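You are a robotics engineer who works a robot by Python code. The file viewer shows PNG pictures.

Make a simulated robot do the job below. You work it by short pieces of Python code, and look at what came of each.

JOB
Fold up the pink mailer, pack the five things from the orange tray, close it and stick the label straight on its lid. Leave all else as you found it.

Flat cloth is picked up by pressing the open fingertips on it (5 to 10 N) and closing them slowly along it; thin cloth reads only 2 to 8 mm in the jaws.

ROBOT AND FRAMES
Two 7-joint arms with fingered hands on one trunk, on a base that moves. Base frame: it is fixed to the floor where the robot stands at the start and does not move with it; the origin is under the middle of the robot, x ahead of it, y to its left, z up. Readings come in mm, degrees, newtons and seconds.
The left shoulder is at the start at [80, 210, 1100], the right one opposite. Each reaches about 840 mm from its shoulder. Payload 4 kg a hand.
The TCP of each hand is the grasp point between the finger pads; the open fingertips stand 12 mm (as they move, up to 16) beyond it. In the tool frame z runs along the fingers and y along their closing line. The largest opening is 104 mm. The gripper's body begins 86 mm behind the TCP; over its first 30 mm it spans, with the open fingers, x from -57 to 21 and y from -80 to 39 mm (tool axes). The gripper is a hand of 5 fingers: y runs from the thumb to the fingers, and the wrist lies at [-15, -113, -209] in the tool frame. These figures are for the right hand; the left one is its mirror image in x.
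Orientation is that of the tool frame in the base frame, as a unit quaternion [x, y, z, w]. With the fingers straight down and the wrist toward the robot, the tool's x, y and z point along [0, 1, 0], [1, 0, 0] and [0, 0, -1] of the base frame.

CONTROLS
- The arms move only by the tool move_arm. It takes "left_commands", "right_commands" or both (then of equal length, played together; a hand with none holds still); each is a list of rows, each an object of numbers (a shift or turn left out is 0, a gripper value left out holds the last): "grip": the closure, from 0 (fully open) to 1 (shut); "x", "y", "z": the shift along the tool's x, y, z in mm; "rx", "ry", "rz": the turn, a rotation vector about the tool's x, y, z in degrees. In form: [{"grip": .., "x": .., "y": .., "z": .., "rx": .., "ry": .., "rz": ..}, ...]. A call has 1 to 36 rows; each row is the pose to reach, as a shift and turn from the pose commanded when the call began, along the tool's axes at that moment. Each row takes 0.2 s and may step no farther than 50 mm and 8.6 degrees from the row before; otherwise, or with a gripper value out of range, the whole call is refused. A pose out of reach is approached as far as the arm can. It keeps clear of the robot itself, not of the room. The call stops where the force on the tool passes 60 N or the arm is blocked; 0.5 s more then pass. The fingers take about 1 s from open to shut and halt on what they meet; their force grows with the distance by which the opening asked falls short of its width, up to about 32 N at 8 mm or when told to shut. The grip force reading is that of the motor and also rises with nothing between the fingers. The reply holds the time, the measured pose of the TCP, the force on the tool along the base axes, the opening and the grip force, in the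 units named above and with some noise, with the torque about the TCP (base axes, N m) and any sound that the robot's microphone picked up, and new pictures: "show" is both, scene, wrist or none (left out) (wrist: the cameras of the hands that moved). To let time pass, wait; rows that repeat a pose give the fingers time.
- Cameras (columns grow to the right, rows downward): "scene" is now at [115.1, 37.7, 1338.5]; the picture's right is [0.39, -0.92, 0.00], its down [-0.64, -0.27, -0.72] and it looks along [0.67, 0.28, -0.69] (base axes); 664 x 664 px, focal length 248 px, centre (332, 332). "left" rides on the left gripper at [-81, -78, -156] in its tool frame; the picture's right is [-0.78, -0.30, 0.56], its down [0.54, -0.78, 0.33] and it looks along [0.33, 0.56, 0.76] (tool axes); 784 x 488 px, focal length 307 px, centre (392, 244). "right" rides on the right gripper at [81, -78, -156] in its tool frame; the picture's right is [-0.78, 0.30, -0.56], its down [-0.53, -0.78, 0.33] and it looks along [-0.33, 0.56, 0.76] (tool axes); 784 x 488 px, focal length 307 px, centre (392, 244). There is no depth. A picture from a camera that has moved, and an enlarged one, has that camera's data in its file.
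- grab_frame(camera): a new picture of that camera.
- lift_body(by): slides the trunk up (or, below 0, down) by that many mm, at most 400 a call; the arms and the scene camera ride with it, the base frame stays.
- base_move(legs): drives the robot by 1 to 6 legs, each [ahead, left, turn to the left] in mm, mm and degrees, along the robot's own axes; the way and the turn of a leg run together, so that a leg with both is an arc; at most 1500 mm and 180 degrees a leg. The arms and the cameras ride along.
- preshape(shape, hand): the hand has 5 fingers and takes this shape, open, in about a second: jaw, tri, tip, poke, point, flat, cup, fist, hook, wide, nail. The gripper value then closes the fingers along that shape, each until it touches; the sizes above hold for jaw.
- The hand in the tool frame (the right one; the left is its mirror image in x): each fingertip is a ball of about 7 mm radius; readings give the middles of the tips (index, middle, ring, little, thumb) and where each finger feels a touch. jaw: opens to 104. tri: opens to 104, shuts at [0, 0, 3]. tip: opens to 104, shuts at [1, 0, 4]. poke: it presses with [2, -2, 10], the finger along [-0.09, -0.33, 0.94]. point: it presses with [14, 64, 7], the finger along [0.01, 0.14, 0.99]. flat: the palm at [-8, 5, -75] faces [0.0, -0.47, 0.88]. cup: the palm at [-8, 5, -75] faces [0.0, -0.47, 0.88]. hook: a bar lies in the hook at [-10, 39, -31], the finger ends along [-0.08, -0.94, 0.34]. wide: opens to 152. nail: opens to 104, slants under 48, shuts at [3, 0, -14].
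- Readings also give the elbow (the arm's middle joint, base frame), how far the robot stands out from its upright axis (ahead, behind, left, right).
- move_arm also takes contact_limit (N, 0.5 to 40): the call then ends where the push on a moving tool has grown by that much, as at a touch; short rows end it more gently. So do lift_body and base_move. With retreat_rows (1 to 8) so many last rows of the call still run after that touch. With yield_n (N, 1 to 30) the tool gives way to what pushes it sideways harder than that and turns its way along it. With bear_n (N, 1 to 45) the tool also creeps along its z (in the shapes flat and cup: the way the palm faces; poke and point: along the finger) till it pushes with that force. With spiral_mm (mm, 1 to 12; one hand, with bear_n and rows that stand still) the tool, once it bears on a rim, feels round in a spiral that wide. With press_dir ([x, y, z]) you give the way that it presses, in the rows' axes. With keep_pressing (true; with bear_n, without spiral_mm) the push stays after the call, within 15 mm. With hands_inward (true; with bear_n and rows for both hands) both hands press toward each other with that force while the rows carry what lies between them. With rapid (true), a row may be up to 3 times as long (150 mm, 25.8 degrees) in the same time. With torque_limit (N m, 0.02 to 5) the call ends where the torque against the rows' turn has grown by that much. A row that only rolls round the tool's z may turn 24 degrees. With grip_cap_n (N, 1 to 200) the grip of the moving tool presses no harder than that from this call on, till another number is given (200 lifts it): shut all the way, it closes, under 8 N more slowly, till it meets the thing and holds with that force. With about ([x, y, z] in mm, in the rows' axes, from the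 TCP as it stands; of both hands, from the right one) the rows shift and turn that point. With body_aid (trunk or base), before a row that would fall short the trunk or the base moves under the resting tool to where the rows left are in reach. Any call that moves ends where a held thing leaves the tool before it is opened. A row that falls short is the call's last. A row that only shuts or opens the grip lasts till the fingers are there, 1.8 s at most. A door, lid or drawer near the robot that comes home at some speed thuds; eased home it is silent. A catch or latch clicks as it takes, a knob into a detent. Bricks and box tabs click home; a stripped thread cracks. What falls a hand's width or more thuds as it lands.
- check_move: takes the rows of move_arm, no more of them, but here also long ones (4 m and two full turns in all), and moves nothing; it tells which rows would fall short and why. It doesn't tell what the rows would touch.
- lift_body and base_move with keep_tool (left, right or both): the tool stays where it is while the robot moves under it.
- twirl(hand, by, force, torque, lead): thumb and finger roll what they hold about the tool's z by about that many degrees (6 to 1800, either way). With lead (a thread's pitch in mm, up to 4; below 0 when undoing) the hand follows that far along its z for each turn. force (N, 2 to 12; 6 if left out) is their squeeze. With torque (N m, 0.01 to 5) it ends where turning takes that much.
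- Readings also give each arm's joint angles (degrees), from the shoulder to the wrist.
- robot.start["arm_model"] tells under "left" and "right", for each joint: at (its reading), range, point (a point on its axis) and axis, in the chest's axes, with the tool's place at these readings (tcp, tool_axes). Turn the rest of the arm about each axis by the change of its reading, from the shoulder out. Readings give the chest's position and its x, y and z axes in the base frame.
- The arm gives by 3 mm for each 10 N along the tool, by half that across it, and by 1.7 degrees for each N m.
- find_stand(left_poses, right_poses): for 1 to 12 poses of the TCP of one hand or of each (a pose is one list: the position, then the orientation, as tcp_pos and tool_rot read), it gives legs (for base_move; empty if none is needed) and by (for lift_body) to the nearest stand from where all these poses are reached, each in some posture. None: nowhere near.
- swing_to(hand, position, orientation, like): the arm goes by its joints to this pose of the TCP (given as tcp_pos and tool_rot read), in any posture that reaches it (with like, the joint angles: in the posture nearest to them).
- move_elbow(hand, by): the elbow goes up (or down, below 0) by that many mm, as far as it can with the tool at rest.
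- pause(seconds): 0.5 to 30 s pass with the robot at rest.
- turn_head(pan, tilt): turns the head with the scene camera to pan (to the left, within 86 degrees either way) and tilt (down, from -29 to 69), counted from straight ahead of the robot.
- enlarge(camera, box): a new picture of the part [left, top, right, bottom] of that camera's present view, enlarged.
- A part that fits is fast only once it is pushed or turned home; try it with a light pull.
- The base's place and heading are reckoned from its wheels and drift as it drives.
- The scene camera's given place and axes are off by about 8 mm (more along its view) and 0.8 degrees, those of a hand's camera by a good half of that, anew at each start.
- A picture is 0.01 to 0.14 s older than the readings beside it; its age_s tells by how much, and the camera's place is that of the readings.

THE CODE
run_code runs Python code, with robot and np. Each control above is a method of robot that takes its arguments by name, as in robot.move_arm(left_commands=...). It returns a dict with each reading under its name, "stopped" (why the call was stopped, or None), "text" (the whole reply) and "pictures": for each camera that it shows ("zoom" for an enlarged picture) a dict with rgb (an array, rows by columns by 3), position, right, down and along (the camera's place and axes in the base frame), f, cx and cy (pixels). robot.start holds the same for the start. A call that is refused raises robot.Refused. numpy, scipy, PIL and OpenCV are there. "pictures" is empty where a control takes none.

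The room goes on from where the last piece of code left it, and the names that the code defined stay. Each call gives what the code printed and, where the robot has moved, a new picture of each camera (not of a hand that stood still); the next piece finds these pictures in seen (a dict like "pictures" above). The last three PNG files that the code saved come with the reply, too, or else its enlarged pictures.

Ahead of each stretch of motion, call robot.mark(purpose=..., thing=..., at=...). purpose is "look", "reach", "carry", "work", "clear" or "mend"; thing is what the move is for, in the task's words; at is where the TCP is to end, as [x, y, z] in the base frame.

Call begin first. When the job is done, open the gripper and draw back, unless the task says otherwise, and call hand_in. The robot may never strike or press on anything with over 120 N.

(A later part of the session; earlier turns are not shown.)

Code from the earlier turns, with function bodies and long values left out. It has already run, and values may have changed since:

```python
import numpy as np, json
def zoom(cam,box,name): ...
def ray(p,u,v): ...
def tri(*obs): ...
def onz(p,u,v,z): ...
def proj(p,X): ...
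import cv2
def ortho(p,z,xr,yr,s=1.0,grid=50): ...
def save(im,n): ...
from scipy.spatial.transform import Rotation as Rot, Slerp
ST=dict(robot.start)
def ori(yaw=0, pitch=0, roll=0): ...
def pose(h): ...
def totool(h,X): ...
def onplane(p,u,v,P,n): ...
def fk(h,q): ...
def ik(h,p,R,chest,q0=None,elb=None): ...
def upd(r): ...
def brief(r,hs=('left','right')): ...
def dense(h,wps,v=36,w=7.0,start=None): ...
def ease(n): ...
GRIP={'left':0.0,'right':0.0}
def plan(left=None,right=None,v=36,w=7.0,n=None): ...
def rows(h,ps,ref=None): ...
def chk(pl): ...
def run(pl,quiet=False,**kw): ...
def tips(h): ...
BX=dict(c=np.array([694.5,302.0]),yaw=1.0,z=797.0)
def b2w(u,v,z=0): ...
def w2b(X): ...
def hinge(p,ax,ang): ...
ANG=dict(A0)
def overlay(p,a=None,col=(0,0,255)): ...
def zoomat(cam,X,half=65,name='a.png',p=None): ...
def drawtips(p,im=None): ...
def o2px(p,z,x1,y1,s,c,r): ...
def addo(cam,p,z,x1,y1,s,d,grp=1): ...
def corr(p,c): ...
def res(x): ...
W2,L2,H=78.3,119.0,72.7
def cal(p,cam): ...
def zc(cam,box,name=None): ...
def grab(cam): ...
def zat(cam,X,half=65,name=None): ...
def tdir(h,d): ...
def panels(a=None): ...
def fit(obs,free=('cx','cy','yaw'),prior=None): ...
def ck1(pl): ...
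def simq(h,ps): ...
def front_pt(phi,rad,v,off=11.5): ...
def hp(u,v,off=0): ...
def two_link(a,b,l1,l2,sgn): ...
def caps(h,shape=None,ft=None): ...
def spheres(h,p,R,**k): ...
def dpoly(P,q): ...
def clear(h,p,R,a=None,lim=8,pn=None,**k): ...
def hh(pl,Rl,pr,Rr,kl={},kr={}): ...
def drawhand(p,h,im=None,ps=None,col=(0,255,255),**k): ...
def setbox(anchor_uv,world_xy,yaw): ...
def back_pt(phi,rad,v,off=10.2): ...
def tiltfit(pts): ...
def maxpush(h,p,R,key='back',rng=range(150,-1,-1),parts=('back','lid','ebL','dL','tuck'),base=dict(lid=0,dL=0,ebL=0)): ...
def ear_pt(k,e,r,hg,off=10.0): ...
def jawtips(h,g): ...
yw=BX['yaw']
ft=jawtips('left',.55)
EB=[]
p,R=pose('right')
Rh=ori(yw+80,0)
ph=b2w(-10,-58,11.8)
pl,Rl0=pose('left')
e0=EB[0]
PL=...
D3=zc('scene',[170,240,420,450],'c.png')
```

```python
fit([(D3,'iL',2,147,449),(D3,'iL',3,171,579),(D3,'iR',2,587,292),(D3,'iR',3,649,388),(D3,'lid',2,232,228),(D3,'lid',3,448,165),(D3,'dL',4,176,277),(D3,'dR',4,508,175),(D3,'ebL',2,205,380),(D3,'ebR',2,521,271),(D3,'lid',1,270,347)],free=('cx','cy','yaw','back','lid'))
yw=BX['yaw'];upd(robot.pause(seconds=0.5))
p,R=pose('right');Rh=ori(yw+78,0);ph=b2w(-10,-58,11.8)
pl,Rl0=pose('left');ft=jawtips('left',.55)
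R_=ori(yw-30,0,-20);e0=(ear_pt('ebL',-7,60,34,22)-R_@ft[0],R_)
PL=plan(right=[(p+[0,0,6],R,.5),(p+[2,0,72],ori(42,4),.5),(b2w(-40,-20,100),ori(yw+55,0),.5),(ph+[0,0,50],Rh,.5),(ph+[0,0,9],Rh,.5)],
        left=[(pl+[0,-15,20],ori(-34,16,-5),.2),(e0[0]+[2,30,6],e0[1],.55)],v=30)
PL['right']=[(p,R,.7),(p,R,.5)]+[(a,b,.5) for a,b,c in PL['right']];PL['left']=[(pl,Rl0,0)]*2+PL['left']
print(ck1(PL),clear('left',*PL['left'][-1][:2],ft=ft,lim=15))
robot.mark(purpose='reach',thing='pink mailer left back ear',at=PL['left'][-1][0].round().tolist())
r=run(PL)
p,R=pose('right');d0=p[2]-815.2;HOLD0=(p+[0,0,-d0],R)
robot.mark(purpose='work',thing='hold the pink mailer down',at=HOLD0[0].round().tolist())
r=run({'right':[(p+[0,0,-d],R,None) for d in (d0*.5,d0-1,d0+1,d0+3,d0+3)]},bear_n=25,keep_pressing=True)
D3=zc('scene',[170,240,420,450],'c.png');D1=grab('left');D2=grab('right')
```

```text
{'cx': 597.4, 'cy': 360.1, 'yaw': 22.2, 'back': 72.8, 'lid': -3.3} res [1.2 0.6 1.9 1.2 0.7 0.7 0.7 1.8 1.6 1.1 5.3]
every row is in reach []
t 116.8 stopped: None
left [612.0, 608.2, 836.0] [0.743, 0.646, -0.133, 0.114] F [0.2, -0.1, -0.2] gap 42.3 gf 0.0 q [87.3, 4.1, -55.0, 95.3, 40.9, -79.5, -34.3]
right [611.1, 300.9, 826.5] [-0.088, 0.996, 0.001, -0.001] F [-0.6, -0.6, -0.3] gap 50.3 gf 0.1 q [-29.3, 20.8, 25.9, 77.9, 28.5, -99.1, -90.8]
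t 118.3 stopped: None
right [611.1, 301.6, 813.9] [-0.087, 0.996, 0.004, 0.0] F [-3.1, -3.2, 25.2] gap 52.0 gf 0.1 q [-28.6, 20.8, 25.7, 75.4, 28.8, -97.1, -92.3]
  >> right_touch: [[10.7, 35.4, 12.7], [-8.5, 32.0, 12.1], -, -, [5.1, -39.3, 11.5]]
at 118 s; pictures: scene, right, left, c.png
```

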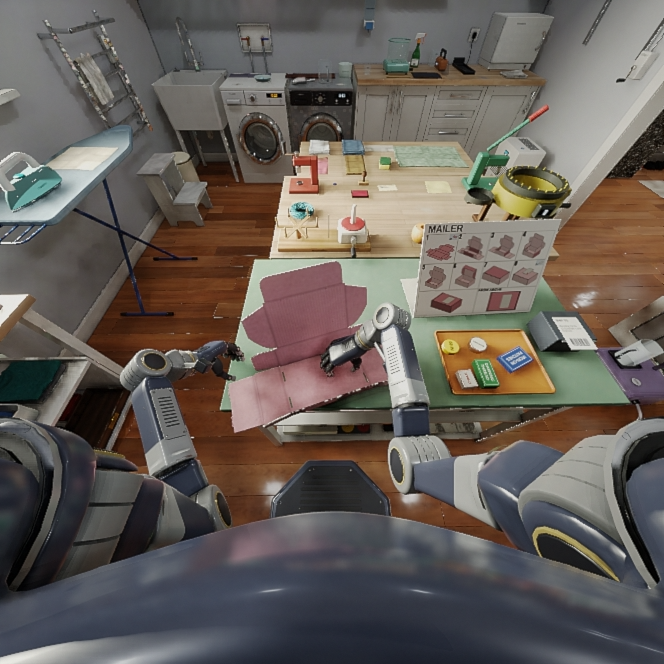

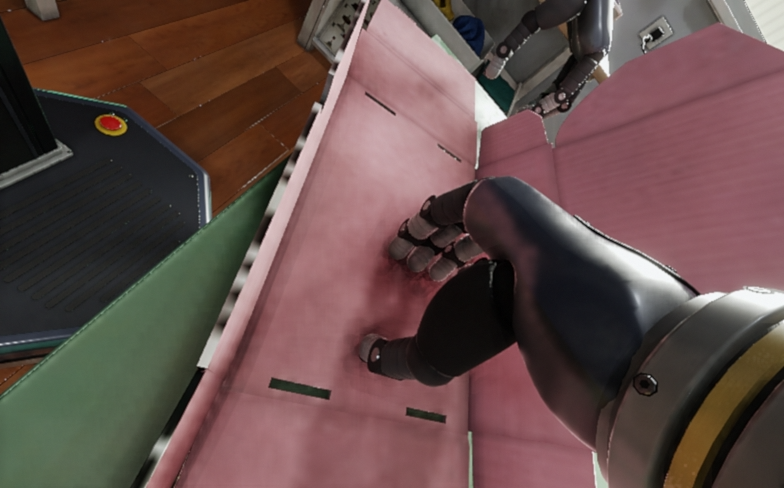

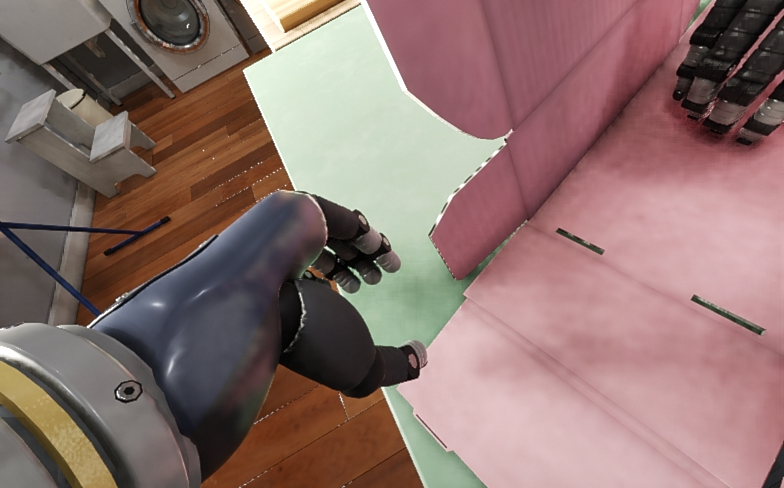

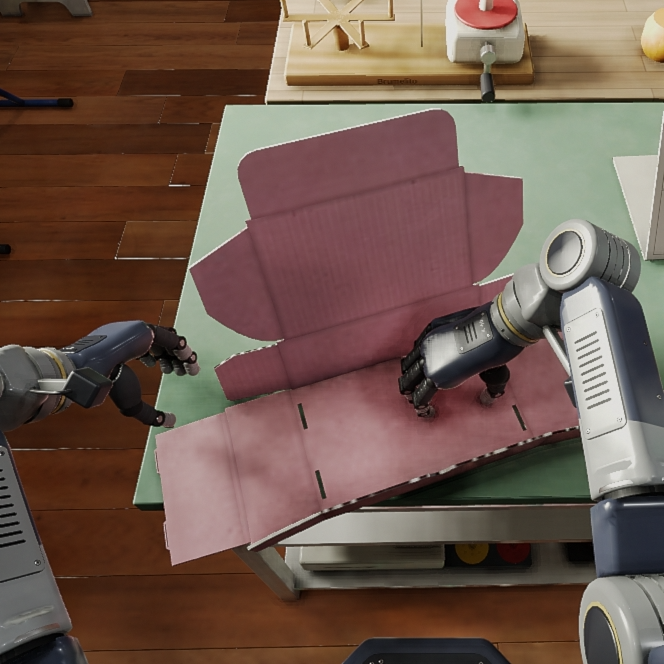

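```python
fit([(D3,'iL',2,155,435),(D3,'iL',3,173,565),(D3,'lid',2,246,222),(D3,'lid',3,463,166),(D3,'dL',4,190,270),(D3,'dR',4,523,179),(D3,'ebL',2,214,370),(D3,'lid',1,280,340),(D1,'lid',1,508,137),(D1,'oL',2,463,293),(D1,'iL',2,398,389),(D1,'ebL',2,433,237),(D1,'base',2,527,220),(D2,'front',3,207,368),(D2,'lid',1,553,147),(D2,'base',1,469,430)],free=('cx','cy','yaw','back','lid','ebL','front'))
yw=BX['yaw'];ft=np.array(ST['left_fingertips']);EB=[]
for e,r_,ry,pit,rl,off in[(-7,60,-30,0,-20,16),(10,59,-30,0,-19,10),(35,58,-29,0,-15,10),(60,58,-27,0,-9,10),(90,58,-24,2,-2,10),(120,58,-20,8,4,10),(142,58,-16,14,6,10),(157,58,-14,18,6,10)]:
    R_=ori(yw+ry,pit,rl);p_=ear_pt('ebL',e,r_,33,off)-R_@ft[0];EB.append((p_,R_,.55))
    print(e,w2b(p_+R_@ft[0]),clear('left',p_,R_,dict(ebL=e),lim=6),hh(p_,R_,*pose('right')))
PL=plan(left=EB,v=17,w=5);print(len(PL['left']),ck1(PL),simq('left',PL['left'])[[3,-1]])
```

```text
{'cx': 597.6, 'cy': 353.9, 'yaw': 19.5, 'back': 71.3, 'lid': 0.3, 'ebL': -4.2, 'front': 79.1} res [0.9 0.8 1.3 2.  2.3 1.8 1.  3.7 6.  1.5 0.6 0.3 0.2 0.9 1.8 0.5]
-7 [110.8 174.6  22.3] [] ('t0', 'f2', 188)
10 [ 88.5 176.8  29.9] [('ebL', 't0', 2), ('ebL', 'f0', 5)] ('t0', 'f2', 183)
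35 [ 65.1 170.2  37.8] [('ebL', 't0', 2), ('ebL', 'f0', 4)] ('f0', 'f2', 170)
60 [ 46.  154.7  44.2] [('ebL', 'f0', 0), ('ebL', 't0', 2)] ('f0', 'f1', 149)
90 [ 33.9 127.   48.3] [('ebL', 'f0', -4), ('ebL', 't0', -3)] ('f0', 'f1', 119)
120 [36.6 96.7 47.5] [('ebL', 'f0', -5), ('ebL', 't0', -4)] ('f0', 'f1', 89)
142 [47.6 77.5 43.7] [('ebL', 'f0', -3), ('ebL', 't0', -2)] ('f0', 'f2', 73)
157 [58.7 67.5 40. ] [('ebL', 'f0', -1), ('ebL', 't0', 0), ('ebL', 'f2', 5)] ('f0', 'f2', 67)
15 every row is in reach [[ 86.  -3. -56.  98.  35. -79. -36.]
 [ 68. -54. -46. 106.  -6. -15. -45.]]
at 118 s; pictures: scene
```

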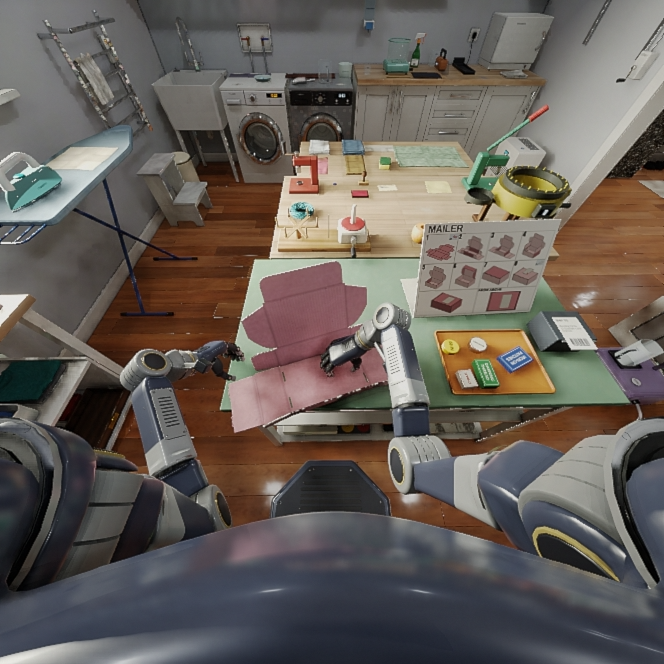

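```python
robot.mark(purpose='work',thing='pink mailer left back ear',at=EB[-1][0].round().tolist())
r=run(PL);print(w2b(tips('left')[0]))
r=upd(robot.pause(seconds=1.5));print(r['left_mean force'])
D3=zc('scene',[200,280,380,440]);D2=grab('right');D1=grab('left')
save(overlay(D3,dict(ebL=150)),'c.png');save(overlay(D2,dict(ebL=150)),'b.png');save(overlay(D1,dict(ebL=150)),'a.png')
```

```text
t 123.8 stopped: None
left [600.3, 442.7, 839.5] [0.669, 0.726, 0.149, 0.066] F [0.7, -0.7, 0.4] gap 45.8 gf 0.1 q [30.6, -28.3, -43.9, 106.2, -49.1, -36.0, 30.1]
  >> left_touch: [[-9.9, 37.2, 7.4], -, -, -, -]
  >> right_touch: [[10.2, 34.6, 11.0], [-8.4, 32.7, 11.7], -, -, [3.4, -37.2, 11.0]]
[60.6 68.4 41. ]
[-0.62, 0.17, 0.31]
at 125 s; pictures: scene, left, c.png, b.png, a.png
```

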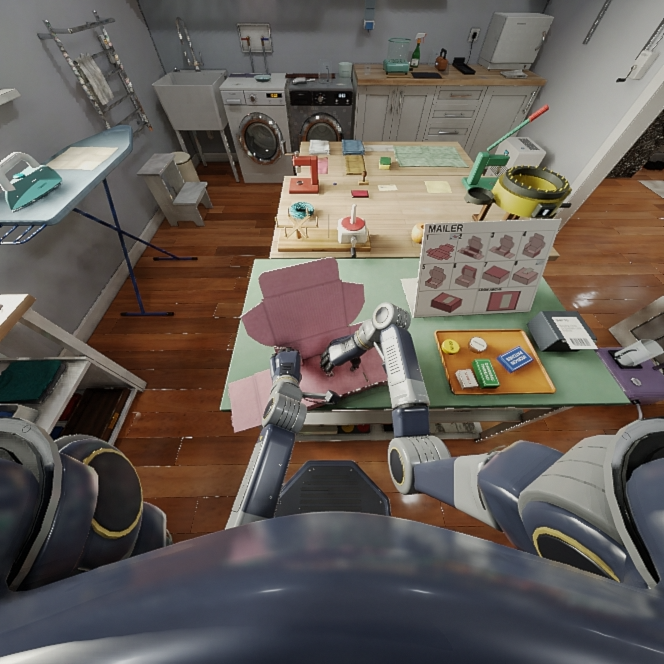

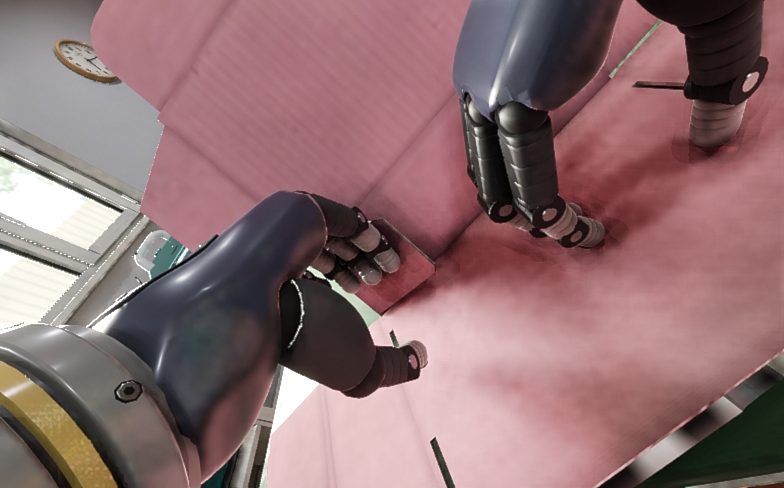

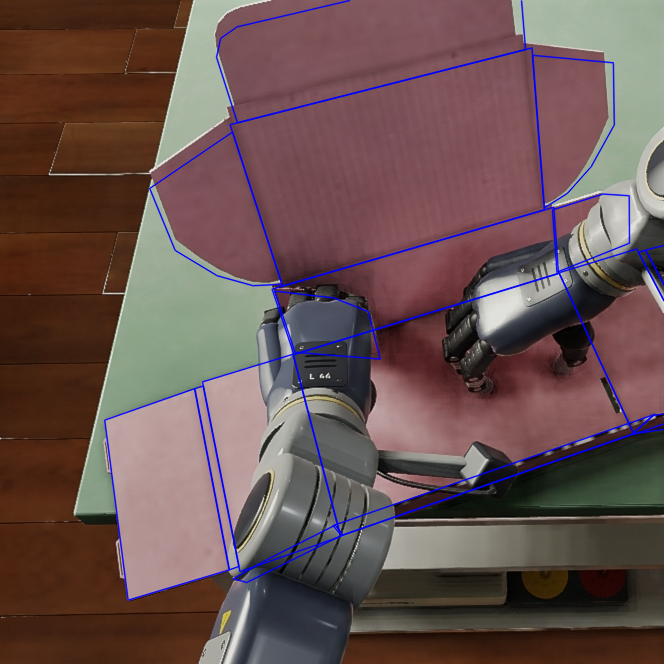

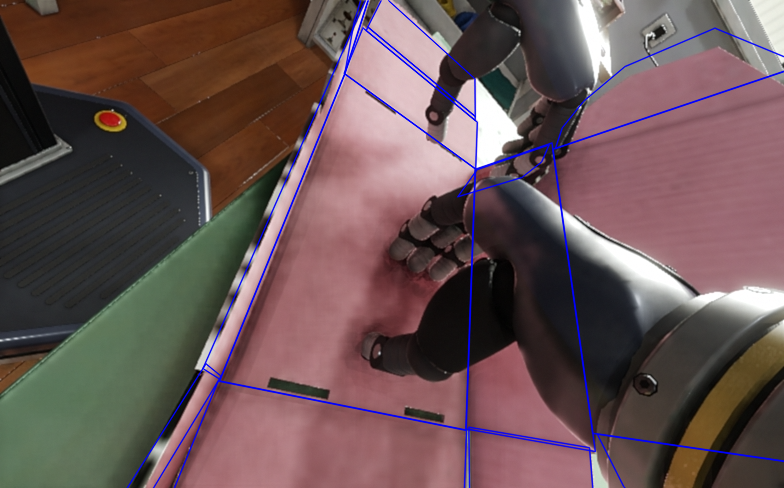

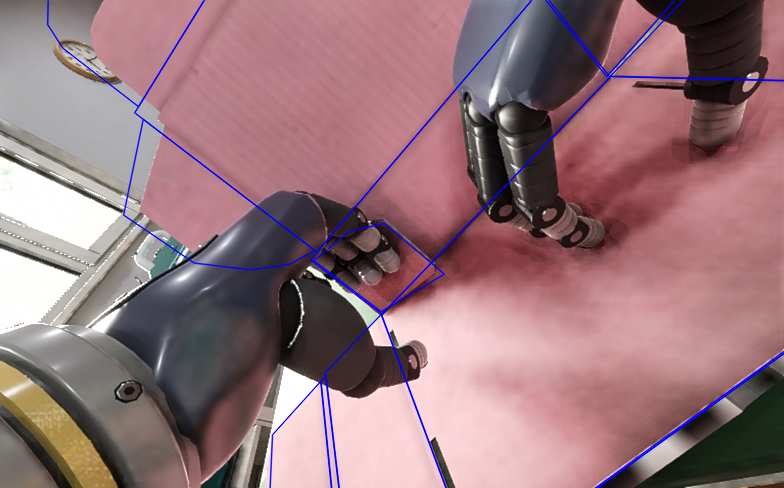

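```python
ft=np.array(ST['left_fingertips']);WP=[]
for e,r_,ry,pit,rl,off in[(135,58,-18,12,5,12),(100,58,-23,4,0,13),(68,60,-27,0,-5,15)]:
    R_=ori(yw+ry,pit,rl);WP.append((ear_pt('ebL',e,r_,33,off)-R_@ft[0],R_,.55))
f2=jawtips('left',.2)
for (u,v,z),ry,pit,g in[((20,205,48),-30,2,.45),((-70,222,42),-33,5,.25),((-112,205,34),-33,6,.2)]:
    R_=ori(yw+ry,pit,-5);WP.append((b2w(u,v,z)-R_@jawtips('left',g)[0],R_,g))
EF=[]
for e,r_,ry,pit,rl,off in[(-8,60,-30,6,-5,17),(10,60,-28,6,-5,10),(35,59,-28,5,-5,10),(60,58,-28,4,-5,10),(90,58,-28,2,-5,10),(120,58,-28,0,-3,10),(142,58,-28,0,0,10),(158,58,-28,0,0,10)]:
    R_=ori(yw+ry,pit,rl);p_=ear_pt('efL',e,r_,34,off)-R_@f2[0];EF.append((p_,R_,.2))
    print(e,w2b(p_+R_@f2[0]),clear('left',p_,R_,dict(efL=e,ebL=80),ft=f2,lim=6),hh(p_,R_,*pose('right'),dict(ft=f2)))
PL=plan(left=WP+EF[:1],v=28,w=6)
for a in PL['left'][4:]: print(clear('left',a[0],a[1],dict(ebL=80),ft=jawtips('left',a[2]),lim=5),end='')
full={'left':PL['left']+EF[1:]}
print(len(PL['left']),ck1(full),simq('left',full['left'])[[6,-8,-1]])
```

```text
-8 [-109.4  174.1   27.1] [('efL', 'f1', -7), ('efL', 't1', -5), ('efL', 'f0', 0)] ('t0', 'f0', 195)
10 [-84.1 177.8  32. ] [('efL', 'f0', -5), ('efL', 'f1', -5), ('efL', 't1', -4)] ('t0', 'f0', 188)
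35 [-59.5 171.1  36.7] [('efL', 'f0', -4), ('efL', 't0', -2), ('efL', 'f1', 2)] ('t0', 'f0', 173)
60 [-40.3 154.7  40.4] [('efL', 'f0', -2), ('efL', 't0', 0)] ('t0', 'f0', 153)
90 [-27.7 127.   42.8] [('efL', 'f0', 1), ('efL', 't0', 1)] ('t0', 'f0', 123)
120 [-30.5  96.7  42.3] [('efL', 't0', 1), ('efL', 'f0', 3)] ('f0', 'f0', 94)
142 [-41.9  77.5  40.1] [('efL', 't0', 1), ('efL', 'f0', 4)] ('f0', 'f0', 78)
158 [-54.3  67.   37.7] [('efL', 't0', 1), ('efL', 'f0', 5)] ('f0', 'f0', 74)
[][][][][][][][][][('efL', 'f1', 3), ('efL', 'f0', 4), ('efL', 't1', 4)][('efL', 'f1', -6), ('efL', 't1', -4), ('efL', 'f0', 1)]15 every row is in reach [[ 22. -23.   5. 120.  29. -69. -37.]
 [ 32. -63.   4. 124.  55. -44. -77.]
 [ 50. -59. -37. 123.  -9. -41. -40.]]
at 125 s; pictures: scene
```

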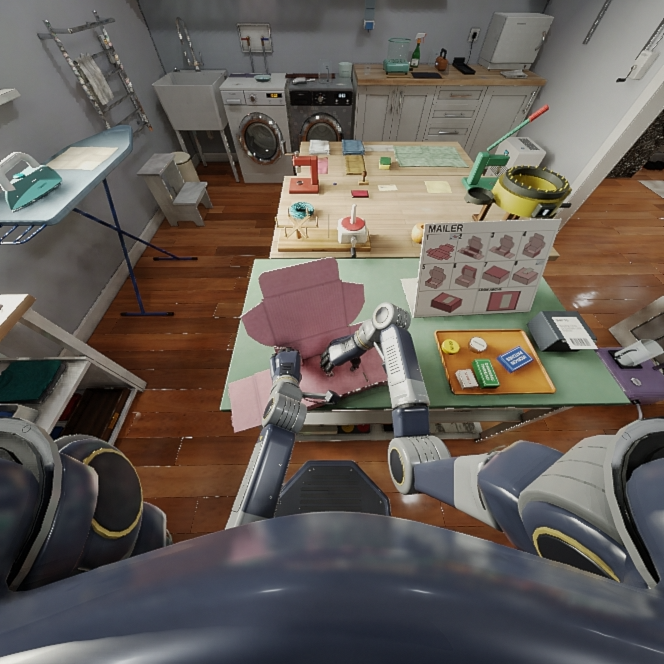

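```python
R_=ori(yw-33,6,-5);WP[-1]=(b2w(-118,208,34)-R_@f2[0],R_,.2)
R_=ori(yw-30,6,-5);e0=(ear_pt('efL',-8,61,34,28)-R_@f2[0],R_,.2)
PL=plan(left=WP+[e0],v=28,w=6);print(ck1(PL),[clear('left',a[0],a[1],dict(ebL=80),ft=f2,lim=3) for a in PL['left'][-4:]])
robot.mark(purpose='reach',thing='pink mailer left front ear',at=e0[0].round().tolist())
r=run(PL)
D3=zc('scene',[200,280,380,440]);D2=grab('right');D1=grab('left')
save(overlay(D3,dict(ebL=80)),'c.png');save(overlay(D2,dict(ebL=80)),'b.png');save(overlay(D1,dict(ebL=80)),'a.png')
```

```text
every row is in reach [[], [], [], [('efL', 'f2', 1), ('efL', 't2', 3)]]
t 128.9 stopped: None
left [380.7, 492.1, 826.4] [0.768, 0.637, 0.003, 0.068] F [-0.2, -0.7, -0.4] gap 84.7 gf 0.1 q [19.8, -65.9, 3.2, 123.8, 55.6, -32.9, -70.7]
  >> right_touch: [[9.6, 35.3, 12.5], [-7.1, 32.7, 12.4], -, -, [3.3, -37.8, 11.3]]
at 129 s; pictures: scene, left, c.png, b.png, a.png
```

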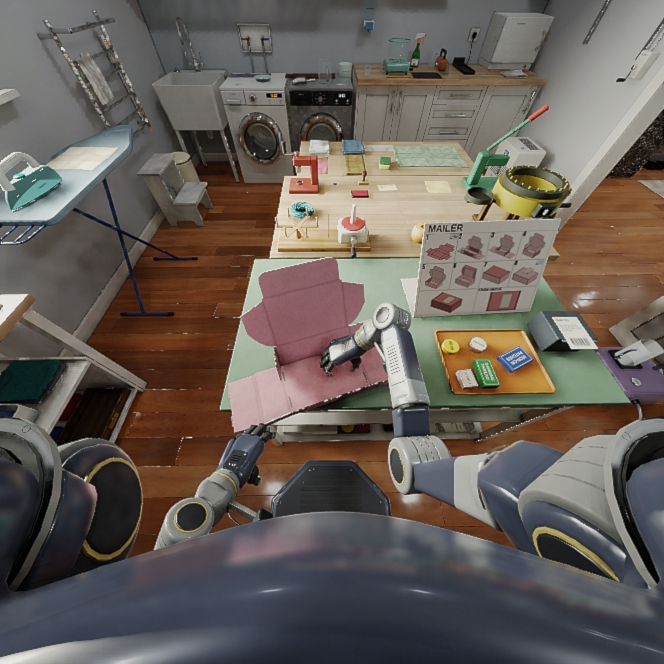

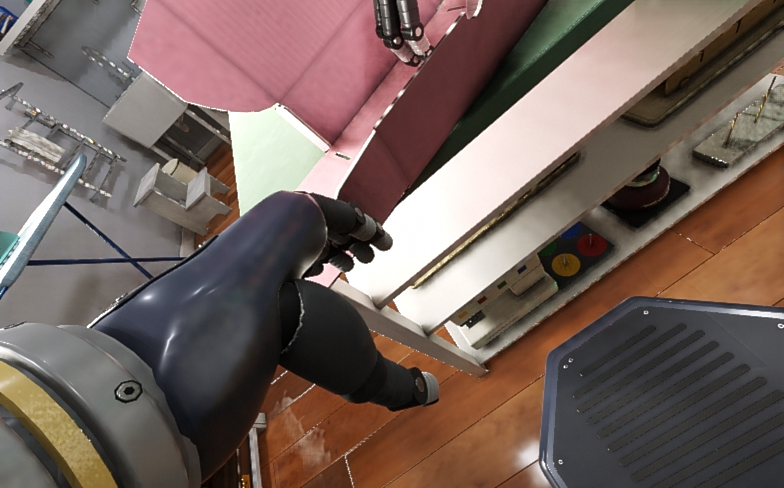

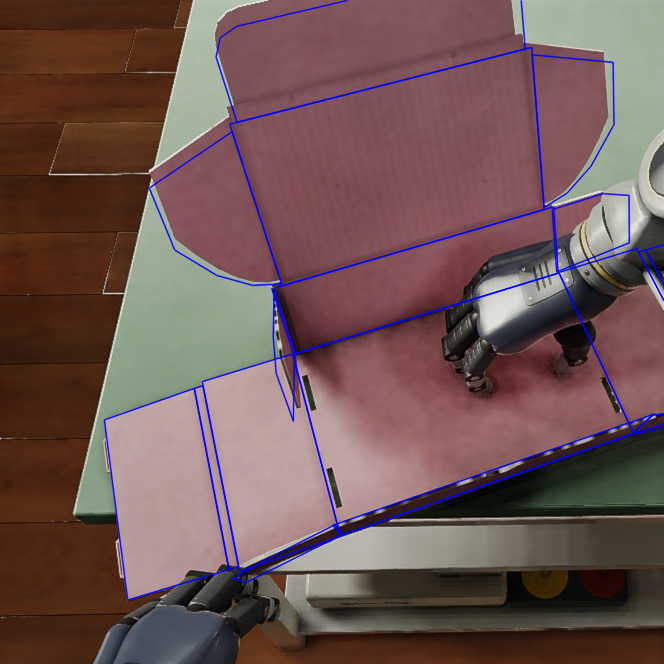

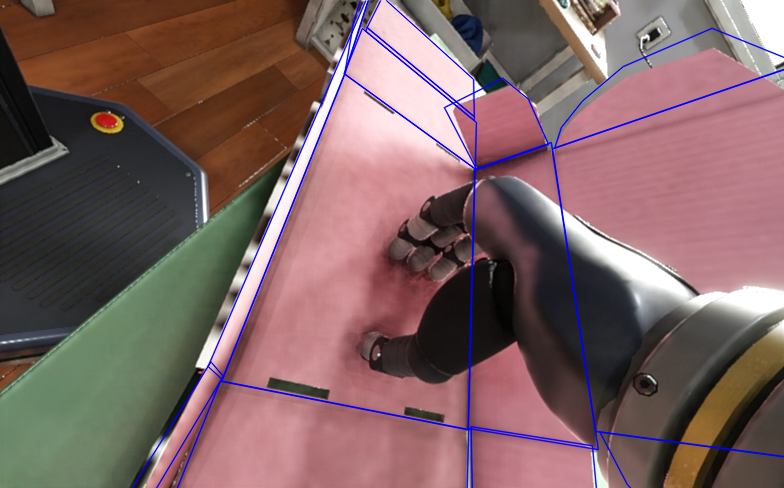

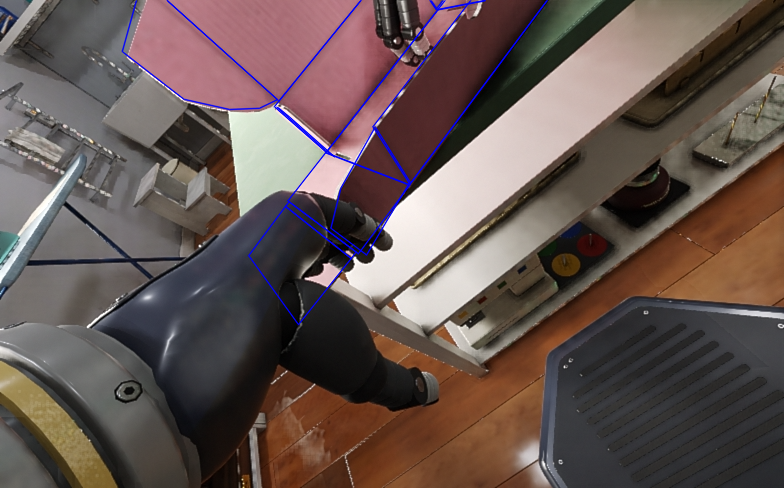

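```python
ANG.update(back=66,ebL=85)
fit([(D3,'lid',2,226,107),(D3,'lid',3,523,36),(D3,'dL',4,150,172),(D3,'dR',4,604,53),(D3,'ebL',1,298,409),(D2,'ebL',1,453,113),(D2,'ebL',2,507,86),(D2,'lid',1,556,148),(D2,'front',3,205,369)],free=('back','lid','ebL','front'))
f2=np.array(ST['left_fingertips']);EF=[]
for e,r_,ry,pit,rl,off in[(5,61,-28,6,-5,16),(35,59,-28,5,-5,13),(60,58,-28,4,-5,11),(90,58,-28,2,-5,10),(120,58,-28,0,-3,10),(142,58,-28,0,0,10),(158,58,-28,0,0,10)]:
    R_=ori(yw+ry,pit,rl);p_=ear_pt('efL',e,r_,33,off)-R_@f2[0];EF.append((p_,R_,.2));print(e,clear('left',p_,R_,dict(efL=e),lim=5))
PL=plan(left=EF,v=18,w=5);print(ck1(PL))
robot.mark(purpose='work',thing='pink mailer left front ear',at=EF[-1][0].round().tolist())
r=run(PL);print(w2b(tips('left')[0]))
r=upd(robot.pause(seconds=1.5));print(r['left_mean force'])
D3=zc('scene',[200,280,380,440]);D2=grab('right');D1=grab('left')
save(overlay(D2,dict(efL=150)),'b.png');save(overlay(D1,dict(efL=150)),'a.png')
```

```text
{'back': 67.4, 'lid': -2.8, 'ebL': 86.6, 'front': 78.6} res [2.  1.7 1.5 1.3 5.2 4.6 3.2 4.9 0.7]
5 [('efL', 'f1', -1), ('efL', 'f0', -1), ('efL', 't1', 0)]
35 [('efL', 'f0', -1), ('efL', 't0', 1), ('efL', 'f1', 5)]
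60 [('efL', 'f0', -1), ('efL', 't0', 0)]
90 [('efL', 'f0', 1), ('efL', 't0', 1)]
120 [('efL', 't0', 1), ('efL', 'f0', 3)]
142 [('efL', 't0', 1), ('efL', 'f0', 4)]
158 [('efL', 't0', 1)]
every row is in reach
t 132.1 stopped: None
left [476.4, 412.4, 842.6] [0.755, 0.655, -0.001, -0.001] F [0.6, 1.5, 0.4] gap 84.2 gf 0.1 q [21.2, -42.9, -34.6, 122.6, -22.0, -48.8, -1.1]
  >> left_touch: [[-11.1, 45.3, 4.0], -, -, -, -]
  >> right_touch: [[8.9, 36.0, 12.2], [-8.5, 32.5, 12.4], -, -, [3.7, -39.6, 11.2]]
[-53.   66.8  35.1]
[0.4, 0.44, 0.36]
at 134 s; pictures: scene, left, b.png, a.png
```

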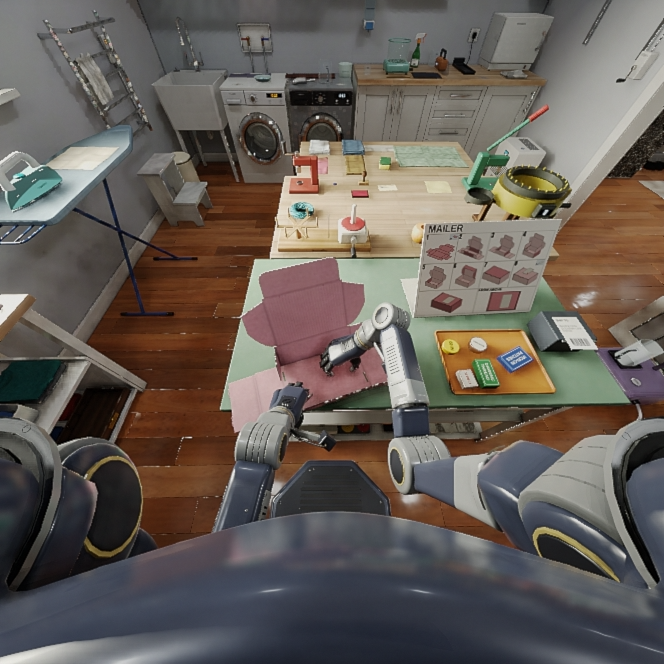

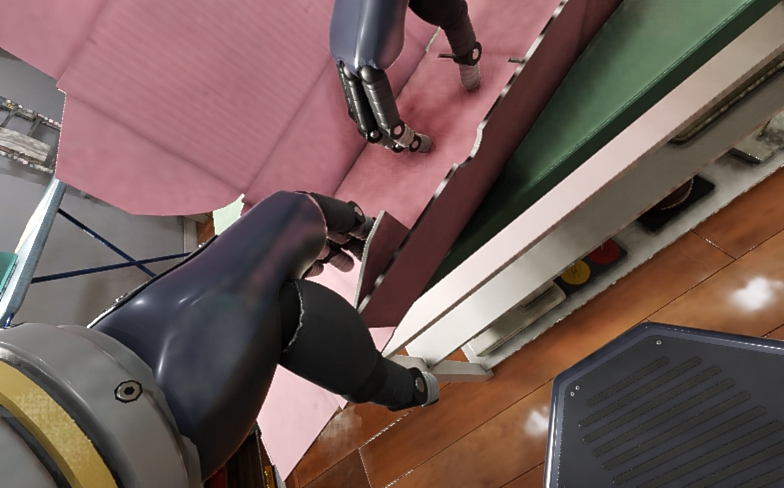

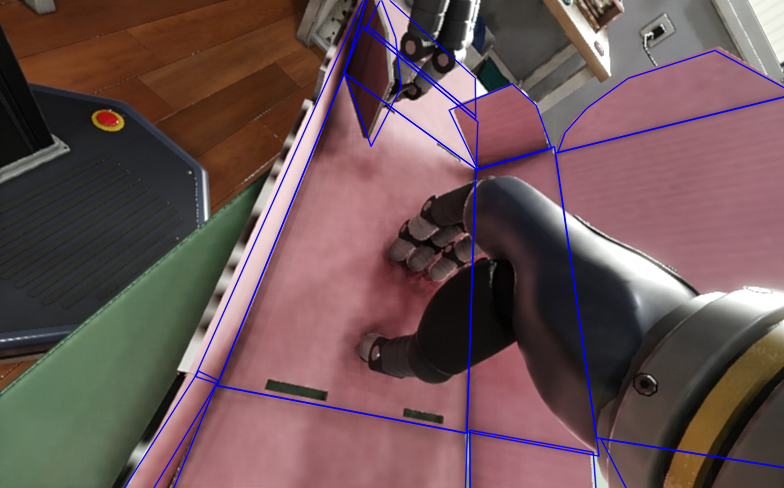

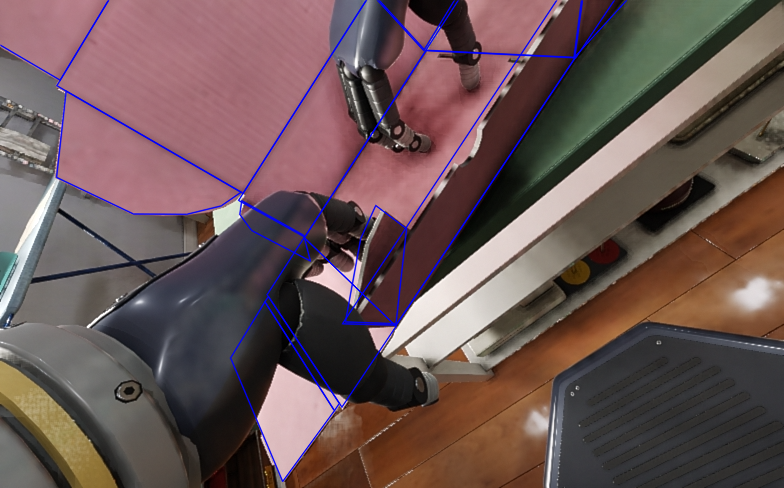

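```python
from scipy.optimize import minimize
import matplotlib;matplotlib.use('Agg');import matplotlib.pyplot as plt
def chain(a):
    o,s,i=np.radians(a);P=[np.array([120.5,-1.5])]
    for L_,t in((75,o),(7,o+s),(72,o+s+i)): P.append(P[-1]+L_*np.array([np.cos(t),np.sin(t)]))
    return np.array(P)
def segd(P,a,b):
    e=b-a;t=np.clip((P-a)@e/(e@e),0,1);return np.linalg.norm(P-a-t[:,None]*e,axis=1)
def simside(h,ps,k=(1,1,1),a0=(0,0,0),sg=1):
    a=np.array(a0,float);out=[]
    for p,R,g in ps:
        N,P,Rd=spheres(h,p,R,shape='jaw',ft=jawtips(h,g));Q=np.array([w2b(x) for x in P]);m=abs(Q[:,0])<75+Rd*.5;Q2=Q[m][:,1:]*[sg,1];r_=Rd[m]
        def E(x):
            C=chain(x);d=np.min([segd(Q2,C[j],C[j+1]) for j in range(3)],0)-r_-1.5
            return 1e-3*np.sum(np.array(k)*x**2)+5*np.sum(np.minimum(d,0)**2)+5*max(x[0]-91,0)**2+5*min(x[0],0)**2
        a=minimize(E,a,method='L-BFGS-B',bounds=[(v-7,v+7) for v in a]).x;a=minimize(E,a,method='L-BFGS-B',bounds=[(v-7,v+7) for v in a]).x
        out.append((a.copy(),Q2,r_))
    return out
def sidewp(h,spec):
    sg=1 if h=='left' else -1;W=[]
    for (u,v,z),pit,g in spec:
        R_=ori(BX['yaw']-sg*90,pit);t=jawtips(h,g);ref=np.array([0,t[:2,1].mean(),4.4]);W.append((b2w(u,sg*v,z)-R_@ref,R_,g))
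    return W
def densify(W,n=6):
    o=[]
    for a,b in zip(W,W[1:]):
        sl=Slerp([0,1],Rot.from_matrix([a[1],b[1]]))
        for t in np.arange(n)/n: o.append((a[0]*(1-t)+b[0]*t,sl(t).as_matrix(),a[2]*(1-t)+b[2]*t))
    return o+[W[-1]]
SPEC=[((-56,292,-16),56,0),((-56,256,-16),56,0),((-55,238,8),55,0),((-52,210,33),52,.1),((-45,179,57),46,.25),((-35,151,78),44,.35),((-25,131,97),46,.35),((-15,112,115),49,.35),((-8,87,119),50,.35),((-5,69,104),40,.36),((-5,61,83),27,.39),((-5,63,58),12,.49),((-5,79,41),0,.65),((-5,103,33),0,.9)]
W=sidewp('left',SPEC);DN=densify(W,6)
fig,ax=plt.subplots(4,7,figsize=(18,10))
for row,k in((0,(1,1,1)),(2,(1,3,3))):
    out=simside('left',DN,k)[::6];print([o[0].round().astype(int).tolist() for o in out])
    for j,(a,Q2,r_) in enumerate(out):
        A=ax[row+j//7,j%7];C=chain(a);A.plot(*C.T,'r');A.plot([0,120],[-1.5,-1.5],'r');A.plot([117,117],[2,78],'m')
        for q,rr in zip(Q2,r_):A.add_patch(plt.Circle(q,rr,alpha=.08,color='b'))
        A.set_xlim(20,340);A.set_ylim(-110,220);A.set_aspect(1);A.axis('off')
plt.tight_layout();plt.savefig('a.png',dpi=70);plt.close()
for w_ in W: print(clear('left',w_[0],w_[1],pn={k:q for k,q in panels(dict(efL=85)).items() if k in('front','back','lid','dL','base')},ft=jawtips('left',w_[2]),lim=8),hh(w_[0],w_[1],*pose('right'),dict(ft=jawtips('left',w_[2]))),end=' ')
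```

```text
Traceback (most recent call last):
  File "code79", line 2, in <module>
    import matplotlib;matplotlib.use('Agg');import matplotlib.pyplot as plt
    ^^^^^^^^^^^^^^^^^
ModuleNotFoundError: No module named 'matplotlib'
at 134 s; pictures: none, as the robot has not moved
```

```python
from scipy.optimize import minimize
def chain(a):
    o,s,i=np.radians(a);P=[np.array([120.5,-1.5])]
    for L_,t in((75,o),(7,o+s),(72,o+s+i)): P.append(P[-1]+L_*np.array([np.cos(t),np.sin(t)]))
    return np.array(P)
def segd(P,a,b):
    e=b-a;t=np.clip((P-a)@e/(e@e),0,1);return np.linalg.norm(P-a-t[:,None]*e,axis=1)
def simside(h,ps,k=(1,1,1),a0=(0,0,0),sg=1):
    a=np.array(a0,float);out=[];an=np.radians(BX['yaw']);M=np.array([[np.cos(an),np.sin(an),0],[-np.sin(an),np.cos(an),0],[0,0,1]])
    for p,R,g in ps:
        N,P,Rd=spheres(h,p,R,shape='jaw',ft=jawtips(h,g));Q=(P-b2w(0,0,0))@M.T;m=abs(Q[:,0])<75+Rd*.5;Q2=Q[m][:,1:]*[sg,1];r_=Rd[m]
        def E(x):
            C=chain(x);d=np.min([segd(Q2,C[j],C[j+1]) for j in range(3)],0)-r_-1.5
            return 1e-3*np.sum(np.array(k)*x**2)+5*np.sum(np.minimum(d,0)**2)+5*max(x[0]-91,0)**2+5*min(x[0],0)**2
        for _ in range(2): a=minimize(E,a,method='L-BFGS-B',bounds=[(v-4,v+4) for v in a]).x
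        out.append((a.copy(),Q2,r_))
    return out
def sidewp(h,spec):
    sg=1 if h=='left' else -1;W=[]
    for (u,v,z),pit,g in spec:
        R_=ori(BX['yaw']-sg*90,pit);t=jawtips(h,g);ref=np.array([0,t[:2,1].mean(),4.4]);W.append((b2w(u,sg*v,z)-R_@ref,R_,g))
    return W
def densify(W,n=6):
    o=[]
    for a,b in zip(W,W[1:]):
        sl=Slerp([0,1],Rot.from_matrix([a[1],b[1]]))
        for t in np.arange(n)/n: o.append((a[0]*(1-t)+b[0]*t,sl(t).as_matrix(),a[2]*(1-t)+b[2]*t))
    return o+[W[-1]]
def showsim(h,W,ks=((1,1,1),(1,3,3)),name='a.png'):
    sg=1 if h=='left' else -1;DN=densify(W,10);S_=.62;cw,ch_=200,205;nr=(len(W)+6)//7;im=np.full((ch_*nr*len(ks),cw*7,3),255,np.uint8)
    for row,k in enumerate(ks):
        out=simside(h,DN,k,sg=sg)[::10];print([o[0].round().astype(int).tolist() for o in out])
        for j,(a,Q2,r_) in enumerate(out):
            f=lambda q:(int(j%7*cw+(q[0]-20)*S_),int((row*nr+j//7)*ch_+(220-q[1])*S_))
            for q,rr in zip(Q2,r_):
                if q[0]<320: cv2.circle(im,f(q),int(rr*S_),(150,150,255),-1)
            C=np.r_[[[20,-1.5]],chain(a)]
            for x,y in zip(C,C[1:]): cv2.line(im,f(x),f(y),(255,0,0),2)
            cv2.line(im,f((117,2)),f((117,78)),(0,160,0),1)
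    save(im,name)
SPEC=[((-56,292,-16),56,0),((-56,256,-16),56,0),((-55,238,8),55,0),((-52,210,33),52,.1),((-45,179,57),46,.25),((-35,151,78),44,.35),((-25,131,97),46,.35),((-15,112,115),49,.35),((-8,87,119),50,.35),((-5,69,104),40,.36),((-5,61,83),27,.39),((-5,63,58),12,.49),((-5,79,41),0,.65),((-5,103,33),0,.9)]
W=sidewp('left',SPEC);showsim('left',W)
for w_ in W: print(clear('left',w_[0],w_[1],pn={k:q for k,q in panels(dict(efL=85)).items() if k in('front','back','lid','dL','base')},ft=jawtips('left',w_[2]),lim=8),hh(w_[0],w_[1],*pose('right'),dict(ft=jawtips('left',w_[2]))),end=' ')
```

```text
[[0, 0, 0], [2, 1, 1], [10, 5, 5], [24, 9, 8], [50, 12, 9], [74, 8, 1], [81, 22, 15], [58, 44, 41], [80, 35, 31], [88, 39, 35], [89, 50, 46], [91, 62, 58], [90, 74, 71], [91, 89, 89]]
[[0, 0, 0], [3, 0, 0], [13, 2, 2], [28, 4, 4], [53, 5, 4], [75, 3, 1], [87, 7, 5], [91, 12, 10], [91, 24, 21], [91, 37, 33], [91, 49, 44], [91, 62, 58], [89, 74, 71], [91, 89, 89]]
[] ('t1', 'f0', 290) [('table', 't3', -1), ('table', 'f3', 4)] ('t1', 'f0', 255) [] ('t1', 'f0', 234) [] ('t1', 'f0', 207) [] ('t2', 'f1', 176) [] ('t2', 'f1', 149) [] ('t1', 'f1', 133) [] ('t1', 'palm', 118) [] ('t1', 'palm', 94) [] ('t1', 'palm', 75) [] ('t1', 'f1', 60) [] ('f2', 'f1', 50) [] ('f2', 'f1', 55) [] ('f2', 'f1', 74)
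at 134 s; pictures: a.png
```

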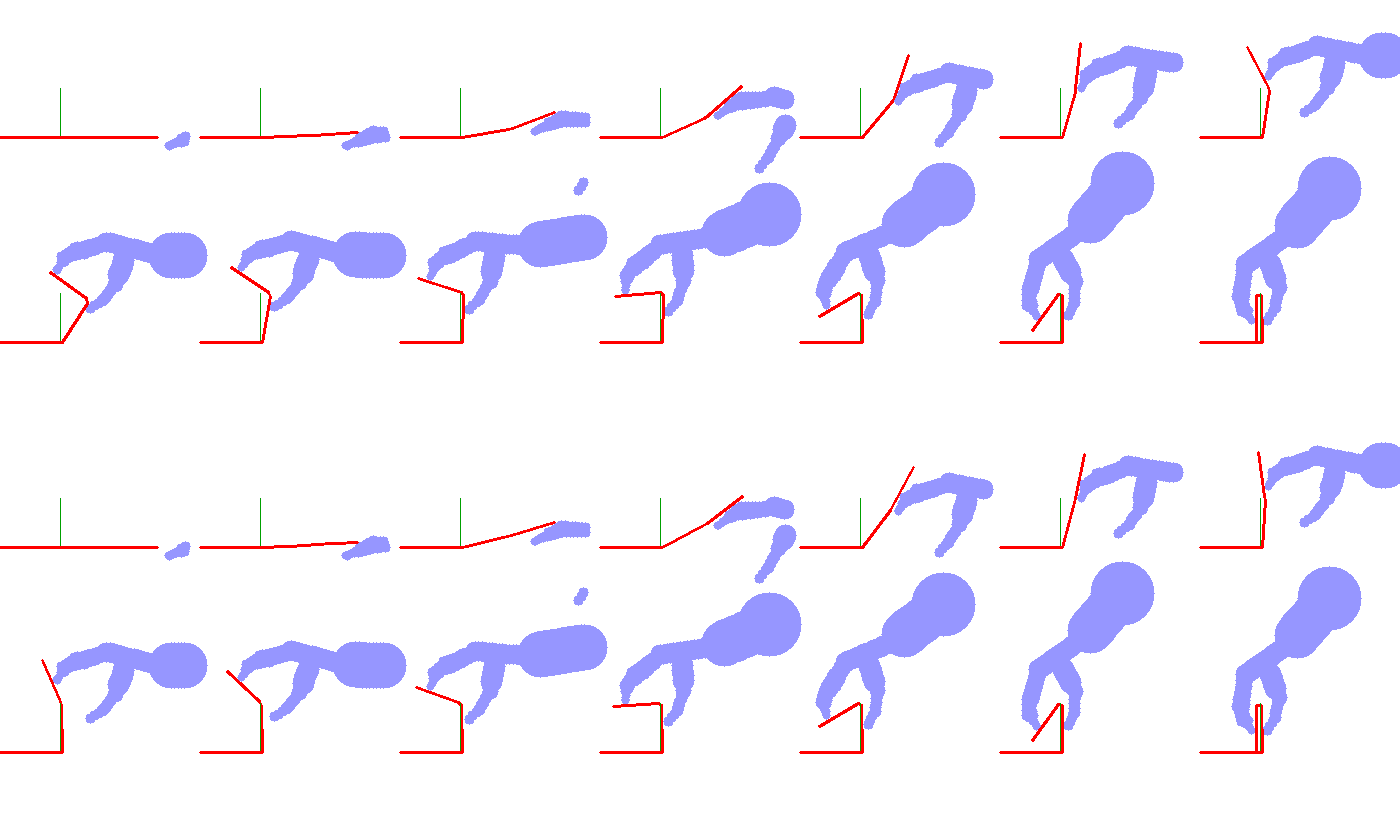

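```python
SPEC=[((-62,292,-15),56,0),((-62,257,-15),56,0),((-60,238,9),55,0),((-54,210,33),52,.1),((-45,179,56),48,.3),((-35,151,74),48,.5),((-25,131,88),52,.55),((-15,113,101),55,.55),((-8,92,108),53,.5),((-5,72,101),40,.41),((-5,61,83),27,.39),((-5,63,58),12,.49),((-5,79,41),0,.65),((-5,103,33),0,.9)]
W=sidewp('left',SPEC);showsim('left',W)
WP=[]
for e,r_,ry,pit,rl,off in[(135,58,-28,0,0,12),(100,58,-28,1,-4,13),(66,59,-30,4,-5,14)]:
    R_=ori(yw+ry,pit,rl);WP.append((ear_pt('efL',e,r_,34,off)-R_@f2[0],R_,.2))
for (u,v,z),ry,pit,g in[((-52,215,52),-48,18,.1),((-62,285,42),-72,38,0),((-64,305,8),-87,52,0)]:
    R_=ori(yw+ry,pit);WP.append((b2w(u,v,z)-R_@jawtips('left',g)[0],R_,g))
PL=plan(left=WP+[W[0]],v=30,w=7)
print([clear('left',a[0],a[1],dict(efL=85),ft=jawtips('left',a[2]),lim=4) for a in PL['left'][4:]])
print(len(PL['left']),ck1(PL),simq('left',PL['left'])[[6,10,-1]])
print(ck1({'left':PL['left'][1::2]+W}),simq('left',PL['left']+W)[-14::2])
```

```text
[[0, 0, 0], [2, 1, 1], [10, 5, 5], [24, 9, 8], [50, 13, 10], [74, 7, 2], [87, 13, 6], [73, 42, 36], [88, 32, 28], [89, 39, 35], [89, 50, 46], [91, 62, 58], [90, 74, 71], [91, 89, 89]]
[[0, 0, 0], [3, 0, 0], [13, 2, 2], [28, 4, 4], [53, 5, 4], [74, 5, 3], [88, 5, 2], [91, 19, 14], [91, 29, 24], [91, 38, 34], [91, 49, 44], [91, 62, 58], [89, 74, 71], [91, 89, 89]]
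[[], [], [], [], [], [], [], [], [], [], [], [], []]
17 left hand would fall short: row 17 (row 17: joint 5, 6 at its end (1 is at the shoulder); short by 12.0 mm and 2.0 degrees; the last pose is in reach with the trunk moved by -100.0 mm; with body_aid the robot looks for a place fro [[ -26.  -62.   26.  118.   88.  -24.  -75.]
 [ -37.  -53.   50.   84.  128.  -69. -120.]
 [-107.  -34.   79.    2.  147. -115. -160.]]
left hand would fall short: row 9 (row 9: joint 5, 6 at its end (1 is at the shoulder); short by 13.0 mm and 2.0 degrees; another posture of the arm reaches the last pose; with body_aid the robot looks for a place from which the r [[-107.  -34.   79.    2.  147. -115. -160.]
 [ -81.  -35.   69.   34.  137. -104. -144.]
 [ -64.  -39.   59.   71.  130.  -83. -124.]
 [ -66.  -36.   60.   78.  130.  -77. -117.]
 [ -72.  -33.   63.   81.  129.  -72. -113.]
 [ -87.  -46.   62.   98.  108.  -46.  -84.]
 [-107.  -59.   63.  104.   72.  -42.  -33.]]
at 134 s; pictures: scene, a.png
```

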